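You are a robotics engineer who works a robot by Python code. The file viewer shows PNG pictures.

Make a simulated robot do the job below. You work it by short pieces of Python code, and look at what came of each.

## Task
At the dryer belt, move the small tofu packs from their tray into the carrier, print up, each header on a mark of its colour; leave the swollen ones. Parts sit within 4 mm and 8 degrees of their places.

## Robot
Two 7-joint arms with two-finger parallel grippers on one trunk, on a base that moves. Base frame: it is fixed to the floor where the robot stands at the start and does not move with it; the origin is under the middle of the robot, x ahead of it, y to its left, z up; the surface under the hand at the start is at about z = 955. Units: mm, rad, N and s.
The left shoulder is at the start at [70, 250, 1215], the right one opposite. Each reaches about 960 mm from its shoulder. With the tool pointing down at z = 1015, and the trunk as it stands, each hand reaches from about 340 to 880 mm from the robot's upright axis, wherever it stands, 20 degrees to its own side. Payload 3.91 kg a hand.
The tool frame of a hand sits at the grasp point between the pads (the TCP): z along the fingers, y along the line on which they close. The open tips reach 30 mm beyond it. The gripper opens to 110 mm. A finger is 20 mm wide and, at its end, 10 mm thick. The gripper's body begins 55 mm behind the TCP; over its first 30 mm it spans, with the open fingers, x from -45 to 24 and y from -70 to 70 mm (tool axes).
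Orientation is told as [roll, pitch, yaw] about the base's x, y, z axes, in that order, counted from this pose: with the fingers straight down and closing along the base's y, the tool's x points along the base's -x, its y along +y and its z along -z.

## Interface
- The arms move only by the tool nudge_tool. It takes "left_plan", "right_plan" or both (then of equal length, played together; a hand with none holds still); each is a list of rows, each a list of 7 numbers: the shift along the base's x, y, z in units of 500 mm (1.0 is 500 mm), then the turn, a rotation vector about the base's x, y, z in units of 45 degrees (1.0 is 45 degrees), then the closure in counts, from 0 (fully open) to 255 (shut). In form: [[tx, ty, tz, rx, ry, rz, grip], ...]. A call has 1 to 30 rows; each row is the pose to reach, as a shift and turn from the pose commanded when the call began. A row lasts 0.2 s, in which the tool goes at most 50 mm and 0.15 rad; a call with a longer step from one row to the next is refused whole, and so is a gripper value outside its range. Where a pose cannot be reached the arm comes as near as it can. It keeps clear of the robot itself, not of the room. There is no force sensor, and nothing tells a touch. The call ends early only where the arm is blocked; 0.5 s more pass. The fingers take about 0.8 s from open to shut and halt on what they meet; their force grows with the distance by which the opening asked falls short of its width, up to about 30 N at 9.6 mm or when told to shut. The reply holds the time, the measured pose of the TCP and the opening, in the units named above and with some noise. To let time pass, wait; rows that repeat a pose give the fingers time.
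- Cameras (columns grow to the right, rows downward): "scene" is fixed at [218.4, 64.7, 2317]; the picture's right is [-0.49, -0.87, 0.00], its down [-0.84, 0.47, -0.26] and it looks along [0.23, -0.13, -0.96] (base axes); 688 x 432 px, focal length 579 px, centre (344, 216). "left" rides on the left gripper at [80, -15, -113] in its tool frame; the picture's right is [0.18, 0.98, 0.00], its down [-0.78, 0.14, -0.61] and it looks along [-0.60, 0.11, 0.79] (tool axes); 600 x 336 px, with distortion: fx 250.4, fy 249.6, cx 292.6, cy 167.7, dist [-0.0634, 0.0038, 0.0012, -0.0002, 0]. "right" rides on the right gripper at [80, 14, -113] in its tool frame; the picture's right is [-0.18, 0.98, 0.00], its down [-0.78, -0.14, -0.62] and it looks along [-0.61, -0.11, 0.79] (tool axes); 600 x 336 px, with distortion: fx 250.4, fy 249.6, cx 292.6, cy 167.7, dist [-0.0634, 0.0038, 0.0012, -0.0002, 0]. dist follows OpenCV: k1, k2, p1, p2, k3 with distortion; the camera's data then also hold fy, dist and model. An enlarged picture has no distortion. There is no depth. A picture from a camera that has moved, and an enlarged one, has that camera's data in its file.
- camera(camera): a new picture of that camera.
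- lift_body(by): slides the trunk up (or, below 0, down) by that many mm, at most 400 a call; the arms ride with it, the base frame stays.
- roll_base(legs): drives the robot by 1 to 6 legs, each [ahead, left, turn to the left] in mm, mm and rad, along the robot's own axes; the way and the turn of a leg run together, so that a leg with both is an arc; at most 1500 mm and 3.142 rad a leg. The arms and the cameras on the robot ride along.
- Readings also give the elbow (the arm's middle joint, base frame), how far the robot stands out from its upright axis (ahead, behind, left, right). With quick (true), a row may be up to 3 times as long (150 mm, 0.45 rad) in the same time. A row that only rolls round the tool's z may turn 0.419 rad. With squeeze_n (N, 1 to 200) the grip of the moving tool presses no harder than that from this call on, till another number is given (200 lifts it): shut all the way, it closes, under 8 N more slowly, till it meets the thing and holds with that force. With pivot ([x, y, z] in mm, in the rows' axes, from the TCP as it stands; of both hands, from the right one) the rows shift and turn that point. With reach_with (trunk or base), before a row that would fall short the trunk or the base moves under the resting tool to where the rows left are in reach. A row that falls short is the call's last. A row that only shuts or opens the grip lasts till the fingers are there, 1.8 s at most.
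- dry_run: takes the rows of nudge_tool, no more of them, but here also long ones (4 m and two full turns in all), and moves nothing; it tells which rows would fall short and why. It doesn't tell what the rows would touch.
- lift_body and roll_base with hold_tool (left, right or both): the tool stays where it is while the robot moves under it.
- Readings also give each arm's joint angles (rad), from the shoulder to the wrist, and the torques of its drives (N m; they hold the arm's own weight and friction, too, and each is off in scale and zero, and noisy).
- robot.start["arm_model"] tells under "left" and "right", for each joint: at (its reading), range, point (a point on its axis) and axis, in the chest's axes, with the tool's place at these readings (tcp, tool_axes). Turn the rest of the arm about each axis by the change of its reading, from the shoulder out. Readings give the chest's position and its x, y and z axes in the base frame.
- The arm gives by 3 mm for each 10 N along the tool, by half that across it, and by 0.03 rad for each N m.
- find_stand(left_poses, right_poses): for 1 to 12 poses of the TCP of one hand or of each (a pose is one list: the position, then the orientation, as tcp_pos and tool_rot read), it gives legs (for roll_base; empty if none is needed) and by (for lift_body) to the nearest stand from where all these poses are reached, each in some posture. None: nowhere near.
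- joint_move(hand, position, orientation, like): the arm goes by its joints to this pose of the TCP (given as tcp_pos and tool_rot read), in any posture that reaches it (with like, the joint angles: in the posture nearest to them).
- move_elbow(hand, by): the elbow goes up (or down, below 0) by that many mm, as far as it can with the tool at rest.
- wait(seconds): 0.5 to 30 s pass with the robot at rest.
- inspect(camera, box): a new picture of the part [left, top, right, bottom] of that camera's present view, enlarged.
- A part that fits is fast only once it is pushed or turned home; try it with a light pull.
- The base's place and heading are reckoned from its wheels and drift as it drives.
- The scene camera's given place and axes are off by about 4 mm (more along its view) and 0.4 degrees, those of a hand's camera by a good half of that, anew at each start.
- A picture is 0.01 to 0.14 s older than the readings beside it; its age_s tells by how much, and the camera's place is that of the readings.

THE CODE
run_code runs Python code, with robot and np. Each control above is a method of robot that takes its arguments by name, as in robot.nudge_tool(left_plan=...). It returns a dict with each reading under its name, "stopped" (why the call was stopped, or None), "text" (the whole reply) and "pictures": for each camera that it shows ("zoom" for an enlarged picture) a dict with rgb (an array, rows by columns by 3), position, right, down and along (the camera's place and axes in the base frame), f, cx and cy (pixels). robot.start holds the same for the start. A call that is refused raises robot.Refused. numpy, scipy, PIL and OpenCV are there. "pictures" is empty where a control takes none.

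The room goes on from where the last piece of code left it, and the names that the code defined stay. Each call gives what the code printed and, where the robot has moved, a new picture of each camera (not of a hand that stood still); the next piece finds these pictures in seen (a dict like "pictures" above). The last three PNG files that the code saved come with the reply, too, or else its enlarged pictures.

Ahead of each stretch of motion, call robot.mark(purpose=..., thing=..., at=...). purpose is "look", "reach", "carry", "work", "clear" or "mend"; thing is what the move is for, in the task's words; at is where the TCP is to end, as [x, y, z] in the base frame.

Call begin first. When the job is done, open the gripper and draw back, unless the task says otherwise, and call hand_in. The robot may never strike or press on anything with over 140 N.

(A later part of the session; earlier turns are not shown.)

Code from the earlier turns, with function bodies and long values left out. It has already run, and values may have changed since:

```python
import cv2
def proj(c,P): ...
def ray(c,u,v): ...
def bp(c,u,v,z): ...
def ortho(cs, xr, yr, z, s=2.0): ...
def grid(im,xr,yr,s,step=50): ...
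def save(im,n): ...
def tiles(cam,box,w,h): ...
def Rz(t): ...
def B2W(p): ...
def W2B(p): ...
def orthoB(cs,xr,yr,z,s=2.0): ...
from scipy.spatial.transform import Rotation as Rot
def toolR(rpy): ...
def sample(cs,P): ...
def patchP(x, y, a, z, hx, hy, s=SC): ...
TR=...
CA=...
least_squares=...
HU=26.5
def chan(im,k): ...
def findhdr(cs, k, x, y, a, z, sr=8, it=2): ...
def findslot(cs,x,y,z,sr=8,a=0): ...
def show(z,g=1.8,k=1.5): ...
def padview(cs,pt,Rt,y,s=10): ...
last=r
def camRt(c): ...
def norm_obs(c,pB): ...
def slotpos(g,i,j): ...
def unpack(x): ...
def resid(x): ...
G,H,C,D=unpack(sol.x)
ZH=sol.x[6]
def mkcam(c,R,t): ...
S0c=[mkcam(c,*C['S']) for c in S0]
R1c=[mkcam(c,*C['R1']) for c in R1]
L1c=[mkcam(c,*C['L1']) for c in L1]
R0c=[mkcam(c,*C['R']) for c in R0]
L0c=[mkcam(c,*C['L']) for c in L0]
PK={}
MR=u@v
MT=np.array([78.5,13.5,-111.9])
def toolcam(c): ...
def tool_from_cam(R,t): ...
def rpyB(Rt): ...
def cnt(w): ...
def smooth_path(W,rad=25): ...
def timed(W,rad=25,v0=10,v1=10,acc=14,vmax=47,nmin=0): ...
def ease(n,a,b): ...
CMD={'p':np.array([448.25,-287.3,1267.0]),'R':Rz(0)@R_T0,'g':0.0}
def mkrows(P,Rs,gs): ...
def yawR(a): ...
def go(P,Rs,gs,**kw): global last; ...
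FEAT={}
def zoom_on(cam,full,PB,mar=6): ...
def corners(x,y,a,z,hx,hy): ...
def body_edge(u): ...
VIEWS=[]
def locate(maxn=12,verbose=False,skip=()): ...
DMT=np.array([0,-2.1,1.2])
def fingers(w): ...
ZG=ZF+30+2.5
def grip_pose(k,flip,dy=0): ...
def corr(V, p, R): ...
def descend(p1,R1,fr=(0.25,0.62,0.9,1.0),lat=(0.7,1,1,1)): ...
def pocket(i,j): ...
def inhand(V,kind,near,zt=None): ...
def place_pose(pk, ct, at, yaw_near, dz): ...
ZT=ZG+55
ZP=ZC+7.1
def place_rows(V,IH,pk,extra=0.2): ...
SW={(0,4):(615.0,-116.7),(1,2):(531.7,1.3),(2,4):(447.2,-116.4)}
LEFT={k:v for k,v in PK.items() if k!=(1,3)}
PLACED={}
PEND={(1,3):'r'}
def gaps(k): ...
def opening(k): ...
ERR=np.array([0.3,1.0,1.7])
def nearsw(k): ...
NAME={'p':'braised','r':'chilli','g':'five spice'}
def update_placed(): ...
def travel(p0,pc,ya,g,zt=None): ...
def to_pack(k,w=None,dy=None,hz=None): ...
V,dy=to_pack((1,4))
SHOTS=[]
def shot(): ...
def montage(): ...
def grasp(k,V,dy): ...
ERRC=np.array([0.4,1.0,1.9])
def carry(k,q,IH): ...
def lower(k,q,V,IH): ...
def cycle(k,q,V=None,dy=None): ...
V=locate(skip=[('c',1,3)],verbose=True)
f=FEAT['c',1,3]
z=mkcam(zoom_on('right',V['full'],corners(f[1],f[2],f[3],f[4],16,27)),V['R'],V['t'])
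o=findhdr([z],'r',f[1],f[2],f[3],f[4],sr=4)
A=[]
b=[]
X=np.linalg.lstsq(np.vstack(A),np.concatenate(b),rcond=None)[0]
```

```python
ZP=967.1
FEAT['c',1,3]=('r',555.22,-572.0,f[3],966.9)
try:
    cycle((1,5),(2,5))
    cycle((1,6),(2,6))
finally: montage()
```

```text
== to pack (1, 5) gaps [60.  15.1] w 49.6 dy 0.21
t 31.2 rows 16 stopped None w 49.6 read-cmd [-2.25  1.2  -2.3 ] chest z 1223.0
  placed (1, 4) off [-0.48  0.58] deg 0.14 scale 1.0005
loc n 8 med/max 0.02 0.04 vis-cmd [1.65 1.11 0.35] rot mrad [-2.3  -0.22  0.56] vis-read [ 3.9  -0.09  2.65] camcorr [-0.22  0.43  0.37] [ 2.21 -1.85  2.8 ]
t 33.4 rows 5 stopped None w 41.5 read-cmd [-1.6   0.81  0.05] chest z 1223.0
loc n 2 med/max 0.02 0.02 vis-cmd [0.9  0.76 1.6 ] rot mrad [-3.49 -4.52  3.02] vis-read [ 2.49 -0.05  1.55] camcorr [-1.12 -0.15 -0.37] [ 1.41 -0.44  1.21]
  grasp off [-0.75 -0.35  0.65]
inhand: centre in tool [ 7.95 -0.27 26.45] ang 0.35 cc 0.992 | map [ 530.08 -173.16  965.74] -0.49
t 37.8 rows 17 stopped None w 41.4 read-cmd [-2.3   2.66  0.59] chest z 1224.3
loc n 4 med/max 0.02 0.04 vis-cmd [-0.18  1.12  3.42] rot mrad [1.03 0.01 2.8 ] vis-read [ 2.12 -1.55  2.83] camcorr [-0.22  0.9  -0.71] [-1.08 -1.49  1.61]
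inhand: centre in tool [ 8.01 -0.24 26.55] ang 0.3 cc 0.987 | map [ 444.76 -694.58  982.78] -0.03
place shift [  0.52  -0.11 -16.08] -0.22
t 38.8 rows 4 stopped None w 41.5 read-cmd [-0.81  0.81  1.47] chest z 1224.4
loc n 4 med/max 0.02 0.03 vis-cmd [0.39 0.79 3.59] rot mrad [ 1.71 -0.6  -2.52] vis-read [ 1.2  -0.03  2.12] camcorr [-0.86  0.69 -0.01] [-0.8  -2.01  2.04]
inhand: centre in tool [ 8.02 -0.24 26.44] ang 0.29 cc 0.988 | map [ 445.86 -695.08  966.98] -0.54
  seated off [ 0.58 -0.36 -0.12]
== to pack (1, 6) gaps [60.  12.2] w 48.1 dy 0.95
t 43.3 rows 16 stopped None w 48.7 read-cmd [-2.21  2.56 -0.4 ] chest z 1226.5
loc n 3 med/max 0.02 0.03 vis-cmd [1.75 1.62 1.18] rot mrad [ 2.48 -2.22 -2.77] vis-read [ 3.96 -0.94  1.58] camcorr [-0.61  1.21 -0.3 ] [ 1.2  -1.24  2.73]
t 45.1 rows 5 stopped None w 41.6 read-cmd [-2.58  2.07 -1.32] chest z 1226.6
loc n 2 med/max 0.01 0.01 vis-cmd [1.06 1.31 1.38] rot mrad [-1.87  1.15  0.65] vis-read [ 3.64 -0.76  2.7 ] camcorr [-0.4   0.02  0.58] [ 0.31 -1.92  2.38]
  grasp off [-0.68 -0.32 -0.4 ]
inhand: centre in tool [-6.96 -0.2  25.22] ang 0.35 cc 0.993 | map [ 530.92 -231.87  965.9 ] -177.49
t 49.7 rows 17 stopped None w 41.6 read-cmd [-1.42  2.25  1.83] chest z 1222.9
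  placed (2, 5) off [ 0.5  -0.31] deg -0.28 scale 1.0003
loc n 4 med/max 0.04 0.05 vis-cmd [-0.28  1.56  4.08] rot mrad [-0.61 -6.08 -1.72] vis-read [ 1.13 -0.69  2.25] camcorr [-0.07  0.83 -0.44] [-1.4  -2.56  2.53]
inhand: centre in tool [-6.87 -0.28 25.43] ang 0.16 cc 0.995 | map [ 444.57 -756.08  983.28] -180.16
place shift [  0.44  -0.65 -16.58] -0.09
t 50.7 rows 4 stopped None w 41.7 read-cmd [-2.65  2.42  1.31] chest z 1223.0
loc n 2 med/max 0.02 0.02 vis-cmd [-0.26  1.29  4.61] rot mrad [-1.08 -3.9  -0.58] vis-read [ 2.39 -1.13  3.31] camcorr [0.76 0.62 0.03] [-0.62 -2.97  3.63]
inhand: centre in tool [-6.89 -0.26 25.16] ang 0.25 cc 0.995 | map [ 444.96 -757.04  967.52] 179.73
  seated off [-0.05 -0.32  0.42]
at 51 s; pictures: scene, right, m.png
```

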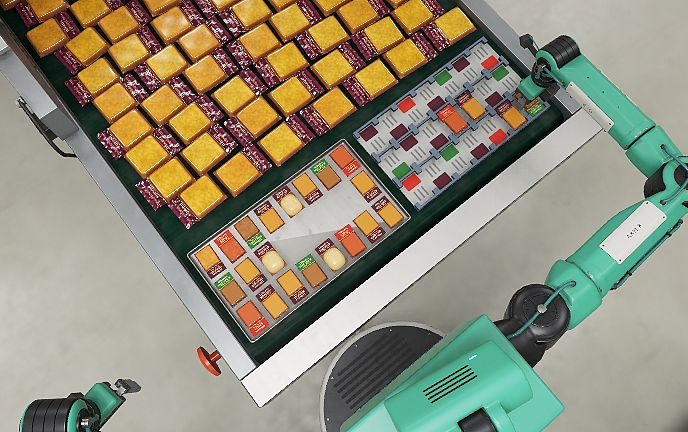

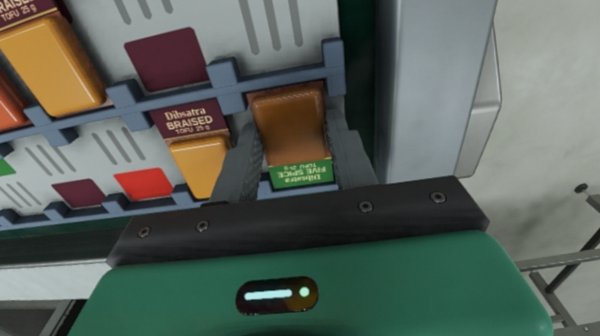

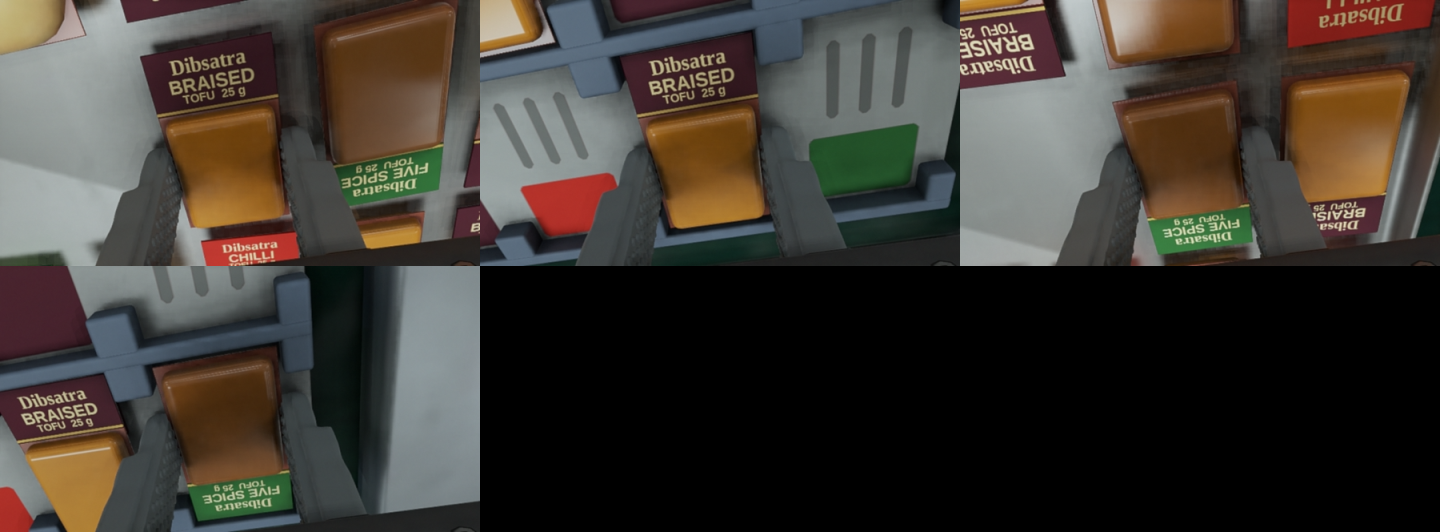

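```python
outs=[]
zr=971.5
for yc,x0 in ((-318,560),(145,590)):
    row=[]
    for cs in (S0c,R1c,L0c):
        Pp,U,W=patchP(x0,yc,0,zr,20,20,12); im=np.clip(sample(cs,Pp)[0]*1.2,0,255).astype(np.uint8)
        for v in range(-20,21,5):
            u=int((20-v)*12); cv2.line(im,(u,0),(u,15),(0,255,255),1); cv2.putText(im,str(yc+v),(u-16,30),0,0.4,(0,255,255),1)
        row.append(im)
    outs.append(np.hstack(row))
save(np.vstack(outs),'rim.png')
for cs in (S0c,R1c,L0c): print(W2B(cs[0]['position']))
```

```text
[ 227.4    29.29 2316.32]
[ 369.86 -273.88 1379.49]
[ 516.77    9.82 1390.69]
at 51 s; pictures: rim.png
```

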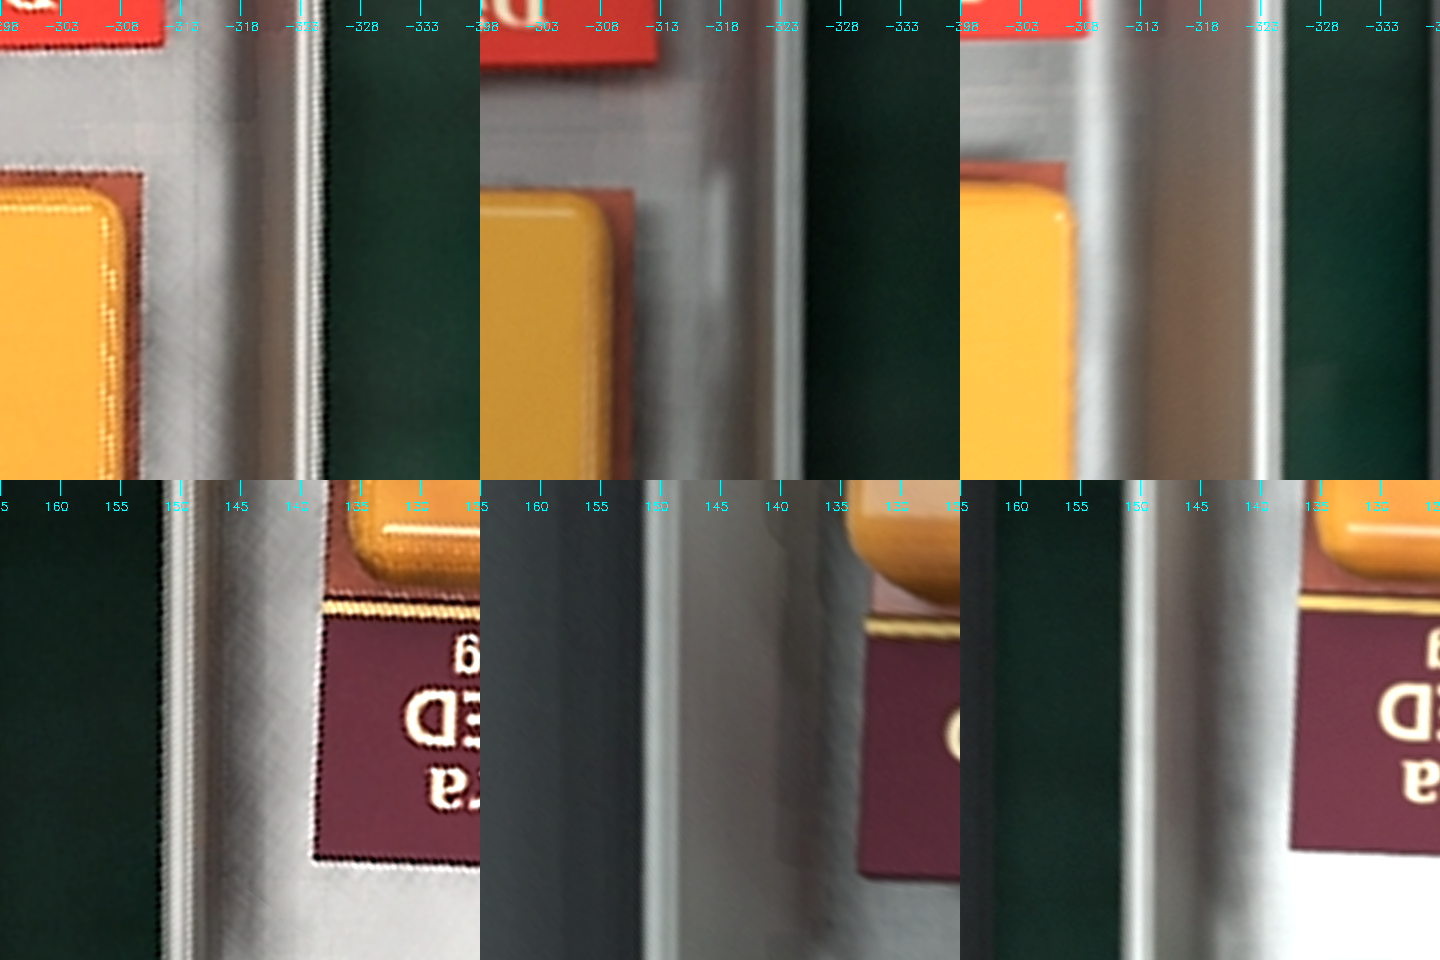

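```python
# refine the mount with what the held packs showed
Q=Rz(np.radians(0.27)); MT=Q.T@(MT-np.array([0,-0.25,0])); MR=Q.T@MR
def locate(maxn=10,verbose=False,skip=()):
    full=robot.camera(camera='right')['pictures']['right']
    Rg,tg=camRt(full); R=Rg; t=tg+DMT
    cur=mkcam(full,R,t); cand=[]
    for k,f in FEAT.items():
        if k in skip: continue
        cs=corners(f[1],f[2],f[3],f[4],*((15,15) if f[0]=='slot' else (9,20))); uv,z=proj(cur,B2W(cs))
        d=(cs-t)@R
        if (z<20).any() or (np.hypot(d[:,0],d[:,1])/d[:,2]>1.45).any(): continue
        if uv[:,0].min()<1 or uv[:,0].max()>599 or uv[:,1].min()<1 or (uv[:,1]>body_edge(uv[:,0])).any(): continue
        cand.append((np.linalg.norm(cs.mean(0)-t),k,cs))
    cand.sort(key=lambda c:c[0]); good={}; Pw=[]; N=[]; Wt=[]
    for _,k,cs in cand:
        if len(good)>=maxn: break
        f=FEAT[k]; z=zoom_on('right',cur,corners(f[1],f[2],f[3],f[4],*((22,22) if f[0]=='slot' else (16,27)))); zc=mkcam(z,R,t)
        o=findslot([zc],f[1],f[2],f[4],sr=5,a=f[3]) if f[0]=='slot' else findhdr([zc],f[0],f[1],f[2],f[3],f[4],sr=5)
        if o is not None and o[3]>0.88:
            good[k]=o; Pw.append([f[1],f[2],f[4]]); N.append(norm_obs(zc,[o[0],o[1],f[4]])); Wt.append(0.1)
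            if f[0]!='slot' and o[3]>0.97:
                for v in (-18,18):
                    Pw.append(np.array([f[1],f[2],f[4]])+Rz(f[3])@[0,v,0]); N.append(norm_obs(zc,np.array([o[0],o[1],f[4]])+Rz(o[2])@[0,v*o[4]/1.001,0])); Wt.append(0.1)
    Pw=np.array(Pw); N=np.array(N); Wt=np.array(Wt)[:,None]
    def rs(x):
        d=(Pw-(t+x[3:]))@(Rot.from_rotvec(x[:3]).as_matrix()@R)
        return np.r_[((d[:,:2]/d[:,2:]-N)*d[:,2:]/Wt).ravel(),x[:3]/0.0012,x[3:]/1.0]
    s=least_squares(rs,np.zeros(6),x_scale=[.001]*3+[1]*3)
    s=least_squares(rs,s.x,loss='cauchy',f_scale=2,x_scale=[.001]*3+[1]*3); x=s.x
    R2=Rot.from_rotvec(x[:3]).as_matrix()@R; t2=t+x[3:]
    e=np.linalg.norm(s.fun[:2*len(Pw)].reshape(-1,2),axis=1)*0.1
    Rt,p=tool_from_cam(R2,t2); dr=Rot.from_matrix(Rt@CMD['R'].T).as_rotvec()
    V=dict(R=R2,t=t2,Rt=Rt,p=p,full=mkcam(full,R2,t2),Rg=Rg,tg=tg,cmd=dict(CMD),read=W2B(last['right_tcp_pos']),n=len(good),dr=dr,good=good)
    VIEWS.append(V)
    print('  loc n',len(good),'max',e.max().round(2),'vis-cmd',p-CMD['p'],'rot',dr*1000,'camcorr',x[:3]*1000,x[3:])
    if verbose: print({k:o.round(3) for k,o in good.items()},e)
    return V
DMT=np.mean([v['t']-v['tg'] for v in VIEWS[4:]],0); print(DMT)
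ERR=np.array([1.8,1.1,1.3]); ERRC=np.array([0.1,1.0,2.8])
def rim_y(side,x): return (148.5-0.0044*(x-590)) if side>0 else (-322.1-0.0044*(x-560))
def rim_pose(k,w,clear=0.55):
    p,_=grip_pose(k,True); side=1 if k[1]==0 else -1
    p[1]=rim_y(side,p[0])-side*(10+clear+w/2); return p,np.pi-0.0044,side
def to_rim(k,w=49.0,hz=16):
    p,ya,side=rim_pose(k,w); pc=p+[0,0,hz]-ERR; g=cnt(w+0.2)
    P,Rs,gs=travel(CMD['p'],pc,ya,g)
    robot.mark(purpose="reach", thing="let go, then next %s tofu pack, by the tray's rim"%NAME[TR[k[0]][k[1]][0]], at=[float(v) for v in B2W(pc)])
    print('== to rim pack',k)
    go([CMD['p']]+P,[CMD['R']]+Rs,[g]+gs); update_placed()
    return locate()
def rimview(V,k,w):
    p,ya,side=rim_pose(k,w); out=[]
    z=mkcam(zoom_on('right',V['full'],corners(p[0],rim_y(side,p[0])-side*5,0,972,34,22),2),V['R'],V['t']); out=z['rgb']
    Pp,U,W=patchP(p[0]+8,rim_y(side,p[0])-side*5,0,971.5,25,20,9); im=np.clip(sample(z,Pp)[0]*1.3,0,255).astype(np.uint8)
    for v,col in ((side*5,(0,255,255)),(side*8,(0,255,255))): u=int((20-v)*9); cv2.line(im,(u,0),(u,60),col,1)
    pad=np.zeros((450,600,3),np.uint8); pad[:out.shape[0]]=out
    save(np.hstack([pad,im]),'rim.png')
    f=V['p']+V['Rt']@[0,-side*w/2,30]; print('  outer pad edge at',f,'outer face clears rim by',side*(rim_y(side,f[0])-f[1])-10)
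V=to_rim((1,7)); w=last['right_gripper_width']; rimview(V,(1,7),w); fingers(w)
```

```text
[ 0.34 -0.    0.94]
== to rim pack (1, 7)
t 55.6 rows 17 stopped None w 49.6 read-cmd [-3.65  1.04  0.7 ] chest z 1224.6
  loc n 4 max 0.16 vis-cmd [-0.37  0.79  2.4 ] rot [ 0.2  -2.37 -1.43] camcorr [ 1.2   0.06 -0.68] [-0.28 -0.28 -0.46]
  outer pad edge at [ 536.24 -312.06  978.59] outer face clears rim by -0.06462963602814398
at 56 s; pictures: scene, right, rim.png, prof.png
```

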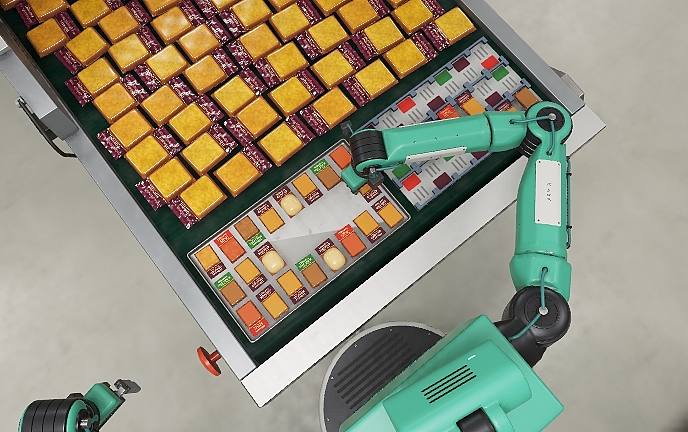

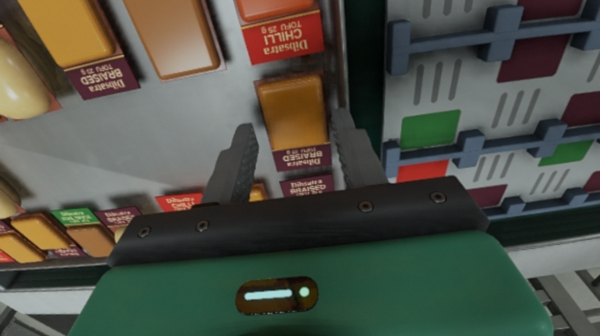

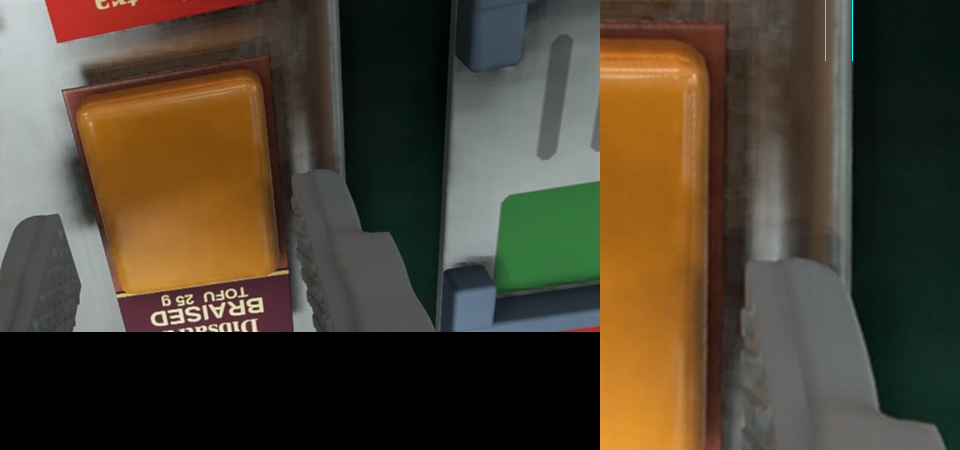

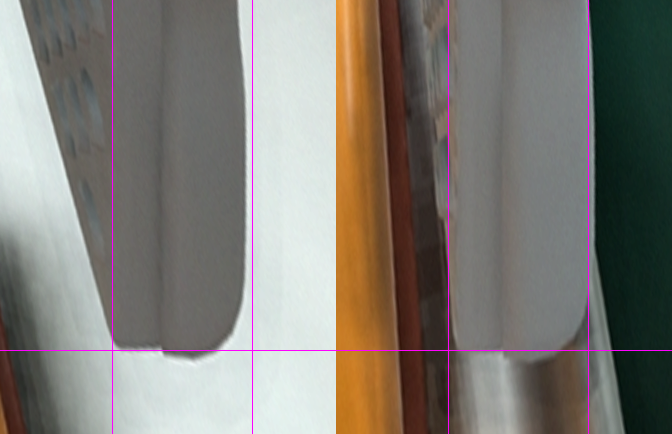

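```python
FO=0.3  # fingers' middle in the tool's y
def rim_target(k,w,clear=0.5):
    p,ya,side=rim_pose(k,w,clear); p[1]+=FO; return p,ya,side
k=(1,7); p,ya,side=rim_target(k,w); 
p1,R1_=corr(V,p+[0,0.25,5.0],yawR(ya)); print(p1-CMD['p'])
P,Rs=descend(p1,R1_,fr=(0.2,0.6,1.0),lat=(1,1,1))
robot.mark(purpose="reach", thing="braised tofu pack by the tray's rim", at=[float(v) for v in B2W(p1-[0,0,5])])
go(P,Rs,[CMD['g']]*3); V=locate(skip=[('h',)+k]); print(V['p']-p); rimview(V,k,w)
f=FEAT[('h',)+k]; z=mkcam(zoom_on('right',V['full'],corners(f[1],f[2],f[3],f[4],16,27)),V['R'],V['t']); print(findhdr([z],'p',f[1],f[2],f[3],f[4],sr=4),f)
```

```text
[  2.17   1.11 -12.1 ]
t 56.5 rows 3 stopped None w 49.6 read-cmd [-3.09  1.7  -1.5 ] chest z 1224.6
  loc n 3 max 0.16 vis-cmd [0.1  0.89 1.01] rot [ 0.07 -2.01 -2.84] camcorr [-0.26  0.24 -0.52] [ 0.64  0.3  -0.56]
[0.47 0.35 3.61]
  outer pad edge at [ 538.8  -310.86  965.12] outer face clears rim by 1.1484726013076738
[ 503.96 -288.66    3.13    0.99    1.  ] ('p', np.float64(503.98792417942485), np.float64(-288.68179257749125), np.float64(3.1307742386226445), np.float64(965.7613137475205))
at 57 s; pictures: scene, right, rim.png
```

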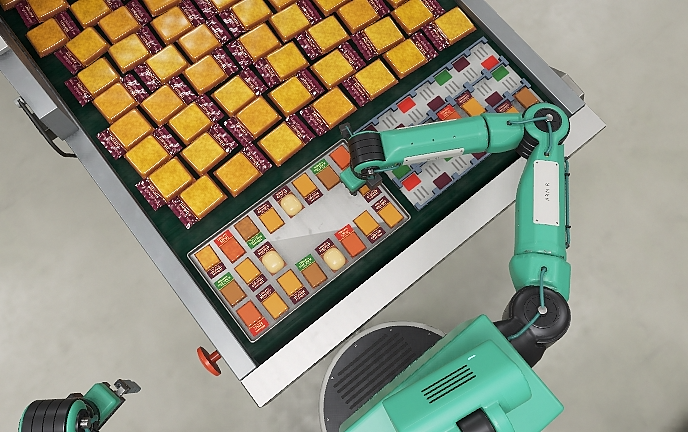

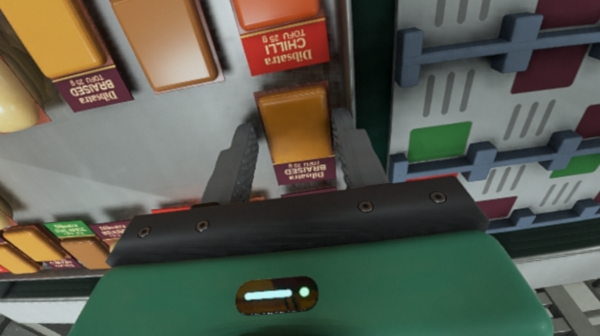

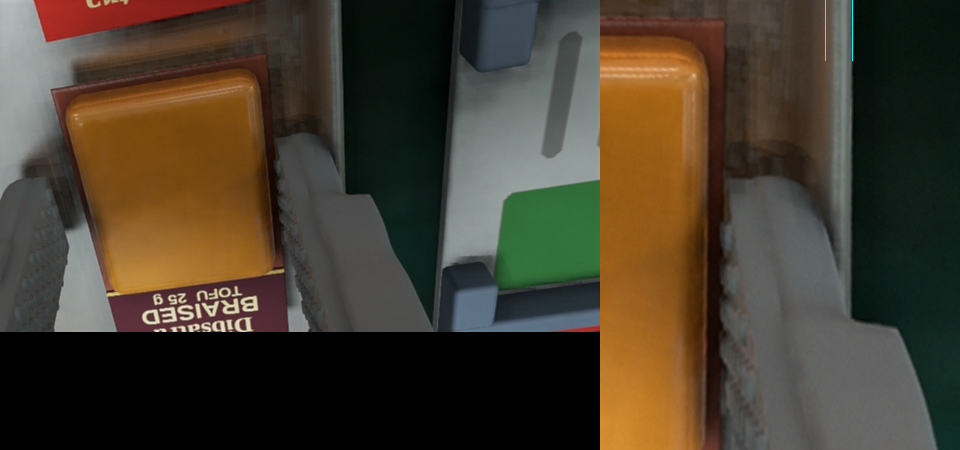

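```python
def finish_grasp(k,P,Rs,p):
    kind,dr=TR[k[0]][k[1]]
    r=go(P+[P[-1]],Rs+[Rs[-1]],[CMD['g']]*len(P)+[255],squeeze_n=8)
    FEAT.pop(('h',)+k,None); LEFT.pop(k,None)
    V=locate(); print('  grasp off',V['p']-p); IH=inhand(V,kind,dr=='F'); shot()
    assert 40.5<r['right_gripper_width']<43 and IH is not None and abs(V['p'][2]-ZG)<2.5 and abs(IH['c'][2]-ZH)<1.5,'grasp'
    return IH
try:
    IH=finish_grasp(k,[CMD['p']+[0,0.2,-3.5]],[CMD['R']],p)
    V,IH=carry(k,(1,5),IH); lower(k,(1,5),V,IH)
    cycle((0,6),(1,6))
finally: montage()
```

```text
t 57.6 rows 2 stopped None w 41.6 read-cmd [-2.74  1.14 -0.6 ] chest z 1224.6
  loc n 3 max 0.15 vis-cmd [-0.01  0.49  1.92] rot [-2.61 -0.52 -2.76] camcorr [ 0.31  0.21 -1.22] [0.58 0.32 0.57]
  grasp off [0.36 0.15 1.02]
inhand: centre in tool [-8.35  0.07 26.25] ang -0.08 cc 0.99 | map [ 530.45 -286.35  966.29] 179.76
t 61.6 rows 14 stopped None w 41.6 read-cmd [-2.84  0.92 -0.2 ] chest z 1226.1
  placed (2, 6) off [-0.42  0.03] deg -0.01 scale 1.0005
  loc n 5 max 0.17 vis-cmd [-0.99  0.38  1.48] rot [ 1.29 -0.57 -4.55] camcorr [0.39 0.28 0.23] [-1.51 -0.14 -1.03]
inhand: centre in tool [-8.27 -0.01 26.25] ang -0.28 cc 0.992 | map [ 527.38 -695.54  980.03] 179.69
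place shift [  0.99   0.47 -13.33] 0.06
t 62.7 rows 4 stopped None w 41.6 read-cmd [-2.15  1.99  0.32] chest z 1226.2
  loc n 4 max 0.15 vis-cmd [0.43 0.98 2.06] rot [ 1.03 -0.5  -5.72] camcorr [ 0.12 -0.19  1.39] [ 0.04  0.7  -0.18]
inhand: centre in tool [-8.27 -0.01 26.26] ang -0.27 cc 0.992 | map [ 529.78 -694.48  967.27] 179.67
  seated off [1.41 0.6  0.17]
== to pack (0, 6) gaps [14.8 14.5] w 48.7 dy 0.07
t 67.3 rows 16 stopped None w 48.6 read-cmd [-0.66  1.15  0.  ] chest z 1218.7
  loc n 7 max 0.17 vis-cmd [2.62 0.41 2.11] rot [ 0.5   0.98 -4.77] camcorr [ 0.58 -0.41 -0.8 ] [ 1.08 -0.34 -0.12]
t 69.0 rows 5 stopped None w 41.5 read-cmd [-1.46  0.43  0.61] chest z 1218.7
  loc n 3 max 0.11 vis-cmd [2.03 0.85 2.9 ] rot [-0.87  3.9  -9.49] camcorr [-0.33 -0.18 -0.03] [ 0.31 -0.08  0.24]
  grasp off [-0.59  0.44  0.19]
inhand: centre in tool [ 9.2  -0.08 25.41] ang -0.02 cc 0.993 | map [ 615.2  -231.58  966.26] -0.66
t 73.3 rows 17 stopped None w 41.5 read-cmd [-1.91  2.64 -0.96] chest z 1220.3
  placed (1, 5) off [1.08 0.68] deg -0.25 scale 1.0001
  loc n 3 max 0.1 vis-cmd [0.4  1.76 1.83] rot [-1.49  3.49 -4.98] camcorr [-0.58 -0.27  1.79] [-0.87  0.04 -0.  ]
inhand: centre in tool [ 9.23 -0.07 25.45] ang -0.03 cc 0.991 | map [ 528.35 -756.41  980.31] -0.52
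place shift [ -0.24  -0.71 -13.61] 0.27
t 74.4 rows 4 stopped None w 41.5 read-cmd [-1.83  1.75  1.05] chest z 1220.3
  loc n 3 max 0.08 vis-cmd [0.18 1.37 2.33] rot [-0.27  2.84 -2.85] camcorr [-0.5   0.38 -0.4 ] [-1.31 -0.66  0.21]
inhand: centre in tool [ 9.24 -0.05 25.4 ] ang -0.06 cc 0.99 | map [ 527.92 -757.43  967.25] -0.1
  seated off [-0.19 -0.35  0.15]
at 74 s; pictures: scene, right, m.png
```

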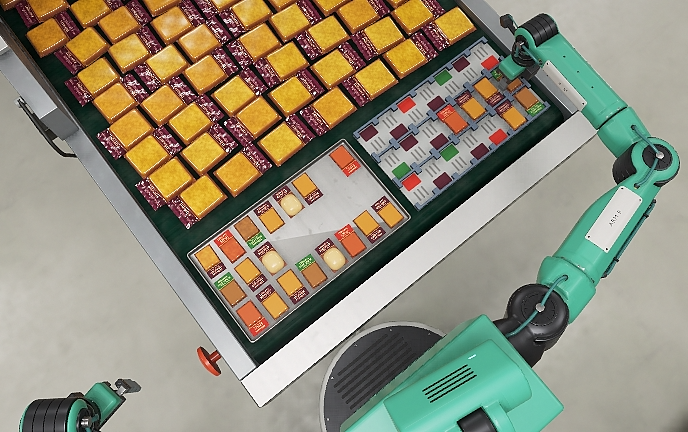

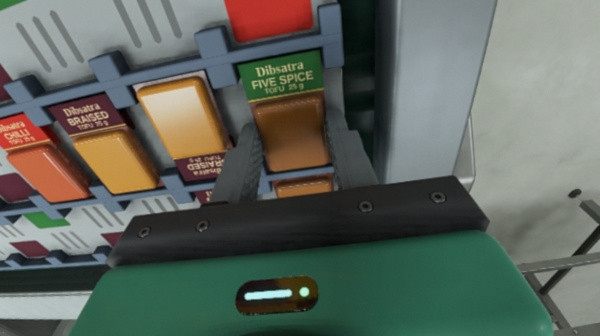

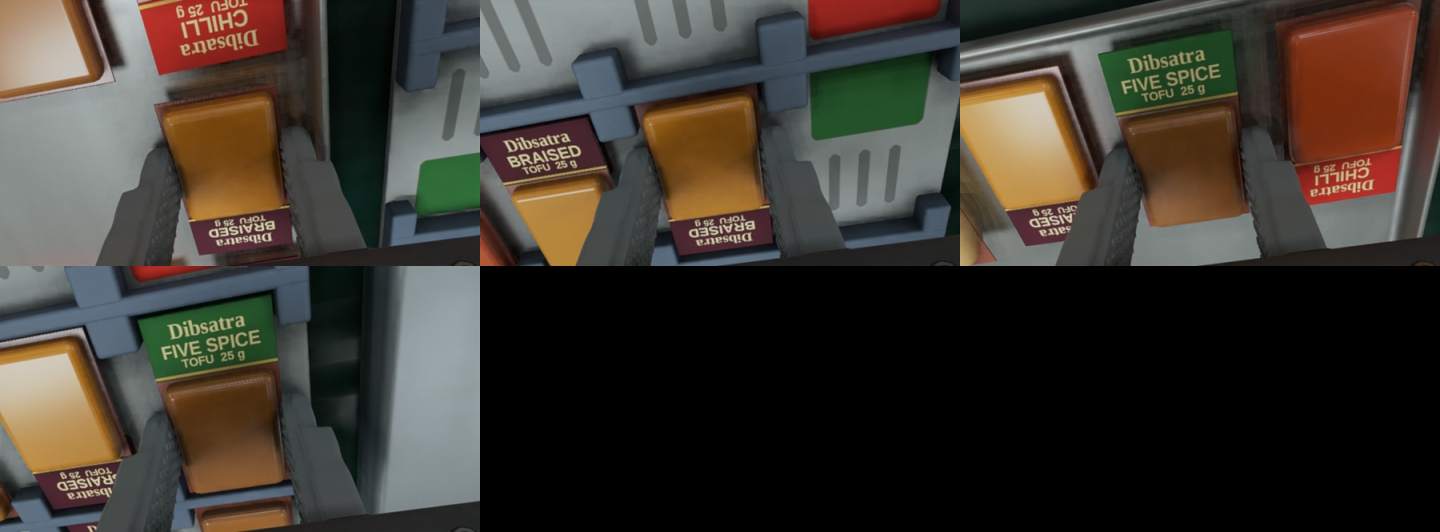

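```python
def packpose(V,k):
    f=FEAT[('h',)+k]; z=mkcam(zoom_on('right',V['full'],corners(f[1],f[2],f[3],f[4],16,27)),V['R'],V['t']); o=findhdr([z],f[0],f[1],f[2],f[3],f[4],sr=4)
    if o is not None: print('  pack moved',o[:2]-f[1:3],np.degrees(o[2]-f[3]).round(2),o[3:].round(4))
    return o
def rim_dip(k,clear=0.3,w=49.0,depth=6.0):
    V=to_rim(k,w); w=last['right_gripper_width']; p,ya,side=rim_target(k,w,clear)
    p1,R1_=corr(V,p+[0,0.1,depth],yawR(ya)); print('  shift',p1-CMD['p'])
    assert V['n']>=2 and np.abs((p1-CMD['p'])[:2]).max()<4
    P,Rs=descend(p1,R1_,fr=(0.2,0.6,1.0),lat=(1,1,1))
    robot.mark(purpose="reach", thing="%s tofu pack by the tray's rim"%NAME[TR[k[0]][k[1]][0]], at=[float(v) for v in B2W(p1-[0,0,depth])])
    go(P,Rs,[CMD['g']]*3); V=locate(skip=[('h',)+k]); print('  at',V['p']-p); rimview(V,k,w); packpose(V,k)
    return V,p,w
k=(0,7); V,p,w=rim_dip(k)
```

```text
== to rim pack (0, 7)
t 78.9 rows 17 stopped None w 49.5 read-cmd [-2.03  2.32  0.  ] chest z 1219.1
  placed (1, 6) off [-0.44 -0.23] deg 0.14 scale 1.0028
  loc n 5 max 0.11 vis-cmd [0.92 1.2  1.38] rot [-0.04 -3.09 -9.89] camcorr [ 0.8  -1.9  -0.15] [ 0.63  0.11 -0.32]
  shift [  0.88   0.3  -10.08]
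t 79.8 rows 3 stopped None w 49.6 read-cmd [-1.55  2.21 -0.52] chest z 1221.5
  loc n 4 max 0.07 vis-cmd [1.28 1.2  2.45] rot [-2.16 -2.96 -4.92] camcorr [ 0.33 -0.91 -0.51] [-0.12 -0.71  0.74]
  at [0.36 0.1  7.07]
  outer pad edge at [ 622.66 -311.74  968.62] outer face clears rim by 0.6377524566184434
  pack moved [0.09 0.82] -0.37 [0.99 1.  ]
at 80 s; pictures: scene, right, rim.png
```

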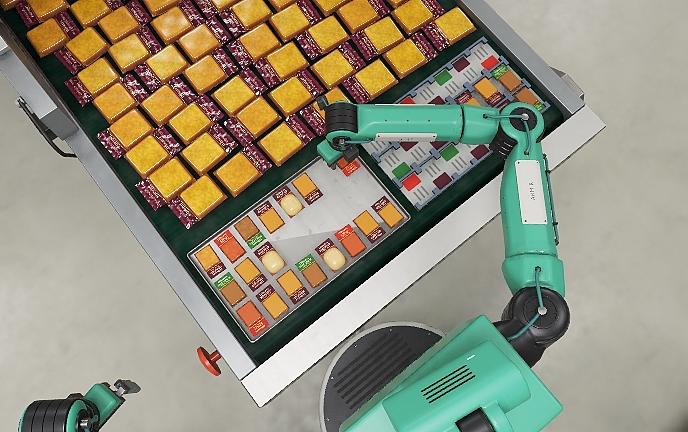

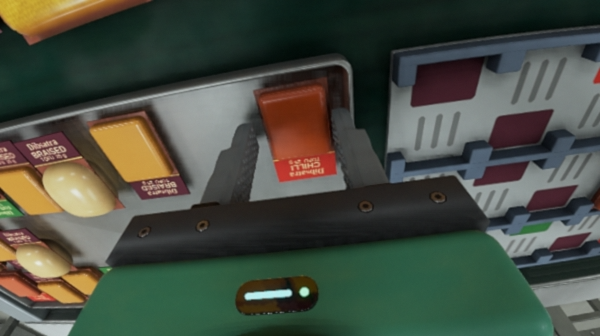

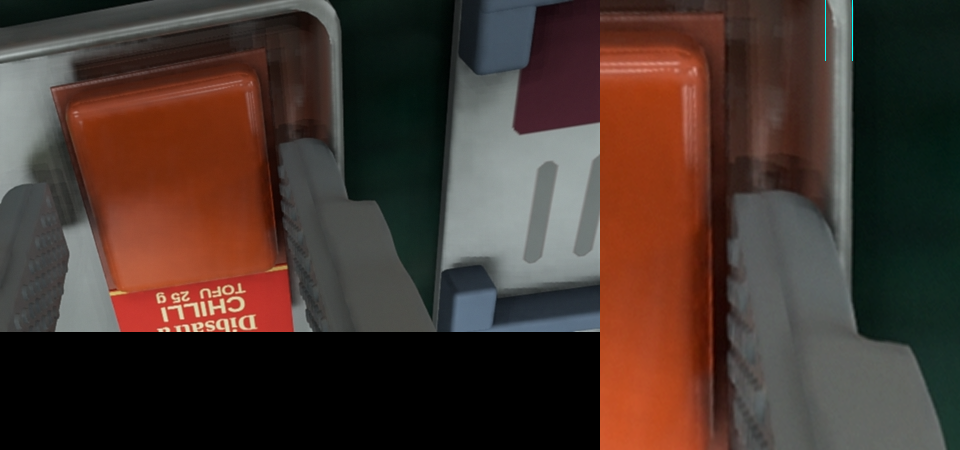

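```python
def rim_finish(k,V,p):
    dz=ZG-V['p'][2]; side=1 if k[1]==0 else -1
    return finish_grasp(k,[CMD['p']+[0,-side*0.3,dz*0.65],CMD['p']+[0,-side*0.5,dz]],[CMD['R']]*2,p)
try:
    IH=rim_finish(k,V,p); V,IH=carry(k,(0,6),IH); lower(k,(0,6),V,IH)
    cycle((2,6),(2,3))
    cycle((2,5),(0,2))
finally: montage()
```

```text
t 81.6 rows 3 stopped None w 41.6 read-cmd [0.17 2.33 0.35] chest z 1221.5
  loc n 4 max 0.07 vis-cmd [2.32 1.6  2.48] rot [-3.25 -1.23 -4.74] camcorr [ 0.53 -0.8  -0.42] [-0.86  0.05  0.48]
  grasp off [1.39 1.   0.03]
inhand: centre in tool [-8.29  0.04 25.37] ang -0.05 cc 0.994 | map [ 615.34 -286.15  966.17] -179.91
t 85.1 rows 15 stopped None w 41.6 read-cmd [-2.41 -0.6  -1.03] chest z 1223.1
  loc n 3 max 0.02 vis-cmd [-0.12 -0.36  1.35] rot [-0.46  2.74 -1.44] camcorr [0.17 0.09 0.37] [-0.35 -0.14 -0.07]
inhand: centre in tool [-8.2  -0.03 25.3 ] ang -0.2 cc 0.996 | map [ 611.01 -758.73  980.  ] 179.82
place shift [  0.2    1.29 -13.3 ] -0.07
t 86.8 rows 4 stopped None w 41.6 read-cmd [-2.33  1.01 -0.03] chest z 1223.1
  loc n 2 max 0.01 vis-cmd [-0.72  1.41  1.89] rot [-2.87 -0.05 -0.33] camcorr [-0.11  0.15  0.21] [-0.84 -0.31 -0.08]
inhand: centre in tool [-8.23  0.03 25.38] ang -0.08 cc 0.996 | map [ 610.64 -755.8   967.13] 179.7
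  seated off [-0.57  1.64  0.03]
== to pack (2, 6) gaps [11.9 13.9] w 46.9 dy -0.5
t 91.8 rows 18 stopped None w 47.5 read-cmd [-0.9   1.36 -0.5 ] chest z 1220.9
  placed (0, 6) off [-0.98  1.12] deg -0.28 scale 1.0035
  loc n 7 max 0.23 vis-cmd [1.55 1.41 1.68] rot [ 0.42 -1.63 -4.85] camcorr [ 1.42  0.9  -0.61] [ 0.59  1.14 -0.64]
t 93.5 rows 5 stopped None w 41.7 read-cmd [-1.78  1.48  0.28] chest z 1221.0
  loc n 6 max 0.25 vis-cmd [1.98 1.7  2.27] rot [-1.04 -0.79 -9.36] camcorr [1.65 0.92 0.11] [0.68 0.99 0.4 ]
  grasp off [ 0.43  0.29 -0.01]
inhand: centre in tool [-7.52  0.07 25.46] ang -0.2 cc 0.989 | map [ 447.5  -230.89  966.03] -179.32
t 97.3 rows 13 stopped None w 41.7 read-cmd [-1.89  3.12 -0.41] chest z 1221.1
  loc n 5 max 0.11 vis-cmd [-0.1   1.88  1.1 ] rot [ 3.32 -2.45 -8.06] camcorr [-0.6   2.06 -0.25] [-0.79  1.26 -0.39]
inhand: centre in tool [-7.43 -0.04 25.47] ang -0.43 cc 0.99 | map [ 445.77 -569.59  979.62] 179.52
place shift [  0.04  -1.1  -12.92] 0.23
t 98.4 rows 4 stopped None w 41.7 read-cmd [-1.08  0.84  1.01] chest z 1221.1
  loc n 5 max 0.15 vis-cmd [0.4  1.52 2.86] rot [ 3.41 -0.5  -3.68] camcorr [0.92 0.87 0.29] [-0.8  -0.01 -0.1 ]
inhand: centre in tool [-7.43 -0.04 25.43] ang -0.43 cc 0.99 | map [ 446.26 -571.11  968.52] 180.01
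  seated off [ 0.44 -0.38  1.42]
== to pack (2, 5) gaps [12.7 60. ] w 48.4 dy -0.82
t 102.6 rows 15 stopped None w 48.4 read-cmd [-1.15  0.88 -0.8 ] chest z 1217.8
  loc n 5 max 0.05 vis-cmd [1.61 0.72 1.97] rot [ 0.72  2.22 -5.24] camcorr [-0.29  0.55 -2.5 ] [-0.42  0.32 -0.56]
t 104.4 rows 5 stopped None w 41.4 read-cmd [-2.8   1.45  0.27] chest z 1217.8
  loc n 4 max 0.04 vis-cmd [1.06 1.21 2.2 ] rot [-0.91  3.94 -4.24] camcorr [1.75 0.29 0.46] [ 1.91  0.07 -0.83]
  grasp off [-0.54  0.49 -0.38]
inhand: centre in tool [ 8.84 -0.05 25.04] ang -0.14 cc 0.988 | map [ 447.21 -173.95  966.06] -2.55
t 107.9 rows 13 stopped None w 41.4 read-cmd [-1.21 -0.56  0.4 ] chest z 1214.3
  placed (2, 3) off [ 0.09 -0.51] deg 0.09 scale 1.0008
  loc n 6 max 0.12 vis-cmd [ 0.56 -0.03  2.64] rot [-1.37  1.45 -1.46] camcorr [ 0.3   0.32 -0.5 ] [-0.11  0.78 -0.5 ]
inhand: centre in tool [ 8.89 -0.04 25.02] ang -0.16 cc 0.99 | map [ 612.75 -510.53  981.21] -0.31
place shift [ -0.47   1.08 -14.51] 0.07
t 109.1 rows 4 stopped None w 41.4 read-cmd [-0.72  0.89  0.81] chest z 1214.4
  loc n 3 max 0.1 vis-cmd [0.19 0.63 3.06] rot [-1.98 -1.78 -3.4 ] camcorr [ 1.37 -0.22  0.61] [ 1.49  0.03 -0.13]
inhand: centre in tool [ 8.89 -0.04 24.91] ang -0.15 cc 0.99 | map [ 611.98 -508.8   967.25] -0.37
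  seated off [-0.29  0.63  0.15]
at 109 s; pictures: scene, right, m.png
```

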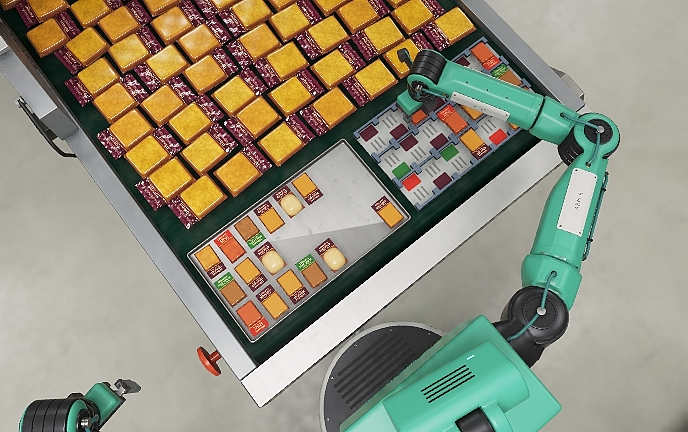

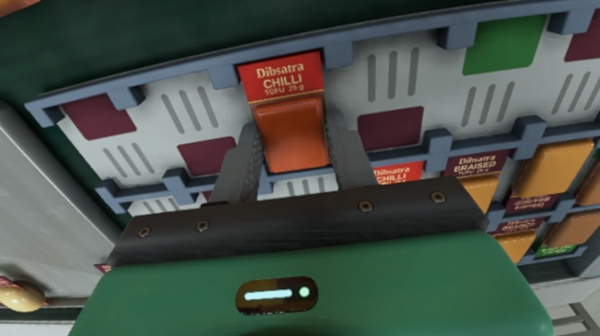

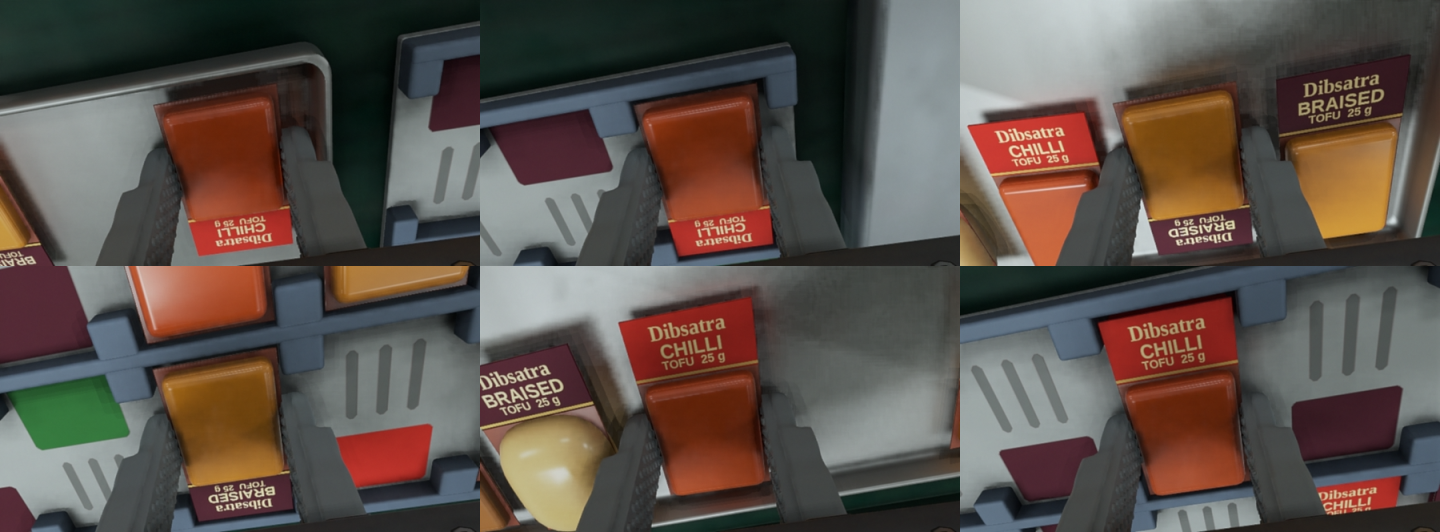

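```python
def place_rows(V,IH,pk,extra=0.2):
    da=(pk[2]-IH['a']+np.pi)%(2*np.pi)-np.pi
    pt_=np.array([pk[0],pk[1],ZP-extra-0.15])+Rz(da)@(V['p']-IH['c'])
    e=V['p']-CMD['p']; e[:2]=np.array([0.1,1.2])+0.3*(e[:2]-[0,0.93])
    p1=pt_-e; R1_=Rz(da)@CMD['R']
    print('  place shift',p1-CMD['p'],round(np.degrees(da),2))
    return descend(p1,R1_,fr=(0.15,0.5,0.85,1.0),lat=(0.85,1,1,1))
def rim_cycle(k,q,**kw):
    V,p,w=rim_dip(k,**kw)
    assert V['p'][2]-ZG<7.6,'finger not in the gap'
    IH=rim_finish(k,V,p); V,IH=carry(k,q,IH); lower(k,q,V,IH)
try:
    rim_cycle((2,7),(0,5),clear=0.35,depth=5.0)
    cycle((0,5),(0,3))
    cycle((0,3),(1,1))
finally: montage()
```

```text
== to rim pack (2, 7)
t 112.5 rows 12 stopped None w 49.7 read-cmd [-2.38  2.28  0.1 ] chest z 1219.4
  placed (0, 2) off [-0.27  0.5 ] deg -0.1 scale 1.0015
  loc n 3 max 0.03 vis-cmd [1.46 1.56 2.42] rot [-1.99  2.03 -4.51] camcorr [ 0.66 -0.05 -0.03] [-0.03 -0.51 -0.65]
  shift [  0.34   0.09 -12.12]
t 113.4 rows 3 stopped None w 49.3 read-cmd [-1.78  0.51  0.72] chest z 1219.4
Traceback (most recent call last):
  File "code32", line 10, in rim_cycle
    V,p,w=rim_dip(k,**kw)
          ~~~~~~~^^^^^^^^
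  File "code30", line 12, in rim_dip
    go(P,Rs,[CMD['g']]*3); V=locate(skip=[('h',)+k]); print('  at',V['p']-p); rimview(V,k,w); packpose(V,k)
                             ~~~~~~^^^^^^^^^^^^^^^^^
  File "code27", line 29, in locate
    s=least_squares(rs,np.zeros(6),x_scale=[.001]*3+[1]*3)
  File "code27", line 27, in rs
    d=(Pw-(t+x[3:]))@(Rot.from_rotvec(x[:3]).as_matrix()@R)
       ~~^^~~~~~~~~
ValueError: operands could not be broadcast together with shapes (0,) (3,)
at 113 s; pictures: scene, right, 544_zoom.png, 545_zoom.png, 548_zoom.png
```

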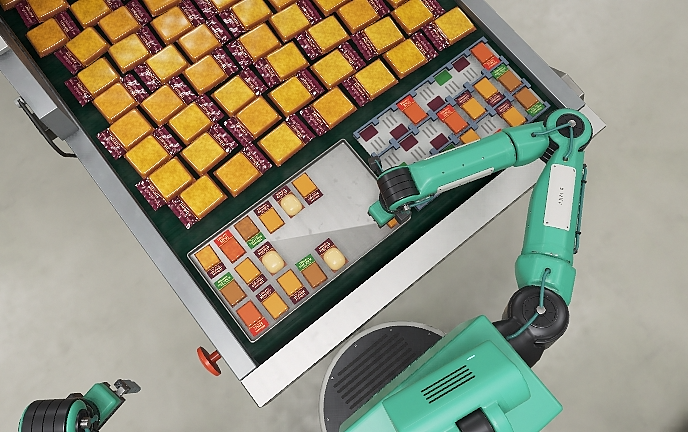

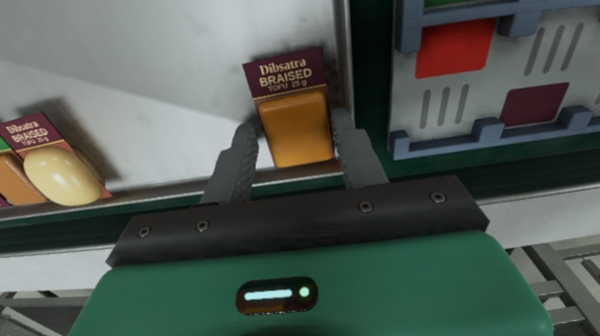

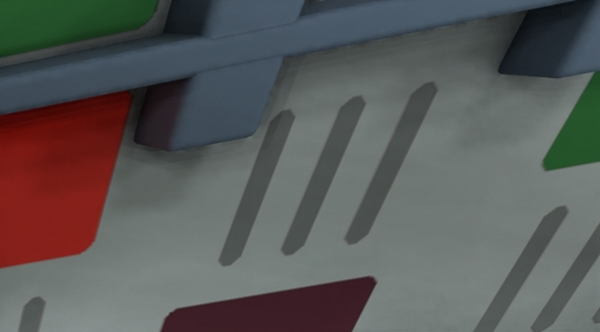

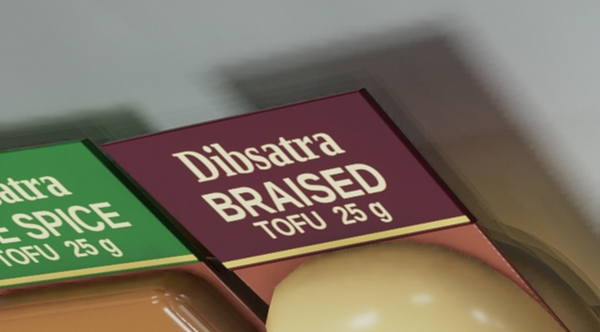

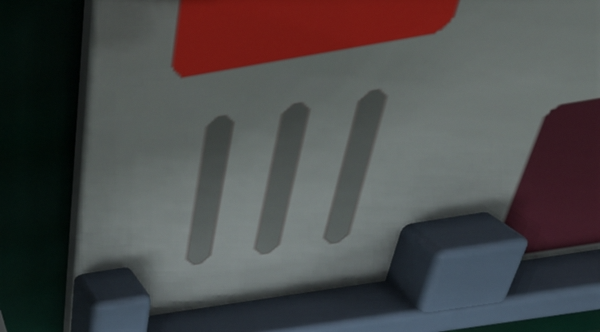

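```python
full=robot.camera(camera='right')['pictures']['right']; Rg,tg=camRt(full); t=tg+DMT; cur=mkcam(full,Rg,t)
for kk in [('s',2,0),('s',2,1),('s',2,2),('w',2,4),('h',2,3),('h',2,7)]:
    f=FEAT[kk]; cs=corners(f[1],f[2],f[3],f[4],*((15,15) if f[0]=='slot' else (9,20))); uv,_=proj(cur,B2W(cs)); d=(cs-t)@Rg
    try:
        z=mkcam(zoom_on('right',cur,corners(f[1],f[2],f[3],f[4],*((22,22) if f[0]=='slot' else (16,27)))),Rg,t)
        o=findslot([z],f[1],f[2],f[4],sr=5,a=f[3]) if f[0]=='slot' else findhdr([z],f[0],f[1],f[2],f[3],f[4],sr=5)
    except Exception as e: o=e
    print(kk,uv.min(0),uv.max(0),(np.hypot(d[:,0],d[:,1])/d[:,2]).max().round(2),o,np.array(f[1:]))
print(body_edge(np.array([130,300,470])))
```

```text
('s', 2, 0) [417.91  81.26] [472.12 130.33] 0.83 [ 432.68 -384.53   -0.      0.82    1.  ] [ 432.58 -384.66   -0.    959.59]
('s', 2, 1) [521.93  19.86] [587.71  77.3 ] 1.51 [ 459.94 -446.46   -0.      0.92    1.  ] [ 460.39 -446.78   -0.    959.59]
('s', 2, 2) [592.93  58.59] [654.34 105.85] 1.82 None [ 432.04 -508.66   -0.    959.59]
('w', 2, 4) [ -5.12 114.61] [ 59.06 149.26] 1.33 [ 472.92 -116.34    0.01    0.99    1.  ] [ 473.39 -115.58    0.01  973.74]
('h', 2, 3) [-49.54 126.89] [  6.58 154.65] 1.59 [472.68 -58.49  -0.1    0.28   0.92] [473.65 -57.5   -0.05 965.76]
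('h', 2, 7) [245.34  50.05] [322.11  96.18] 0.49 [ 472.18 -288.32    0.02    0.98    1.  ] [ 472.63 -288.09    0.02  965.76]
[212.  190.5 169. ]
at 113 s; pictures: 554_zoom.png, 555_zoom.png, 556_zoom.png
```

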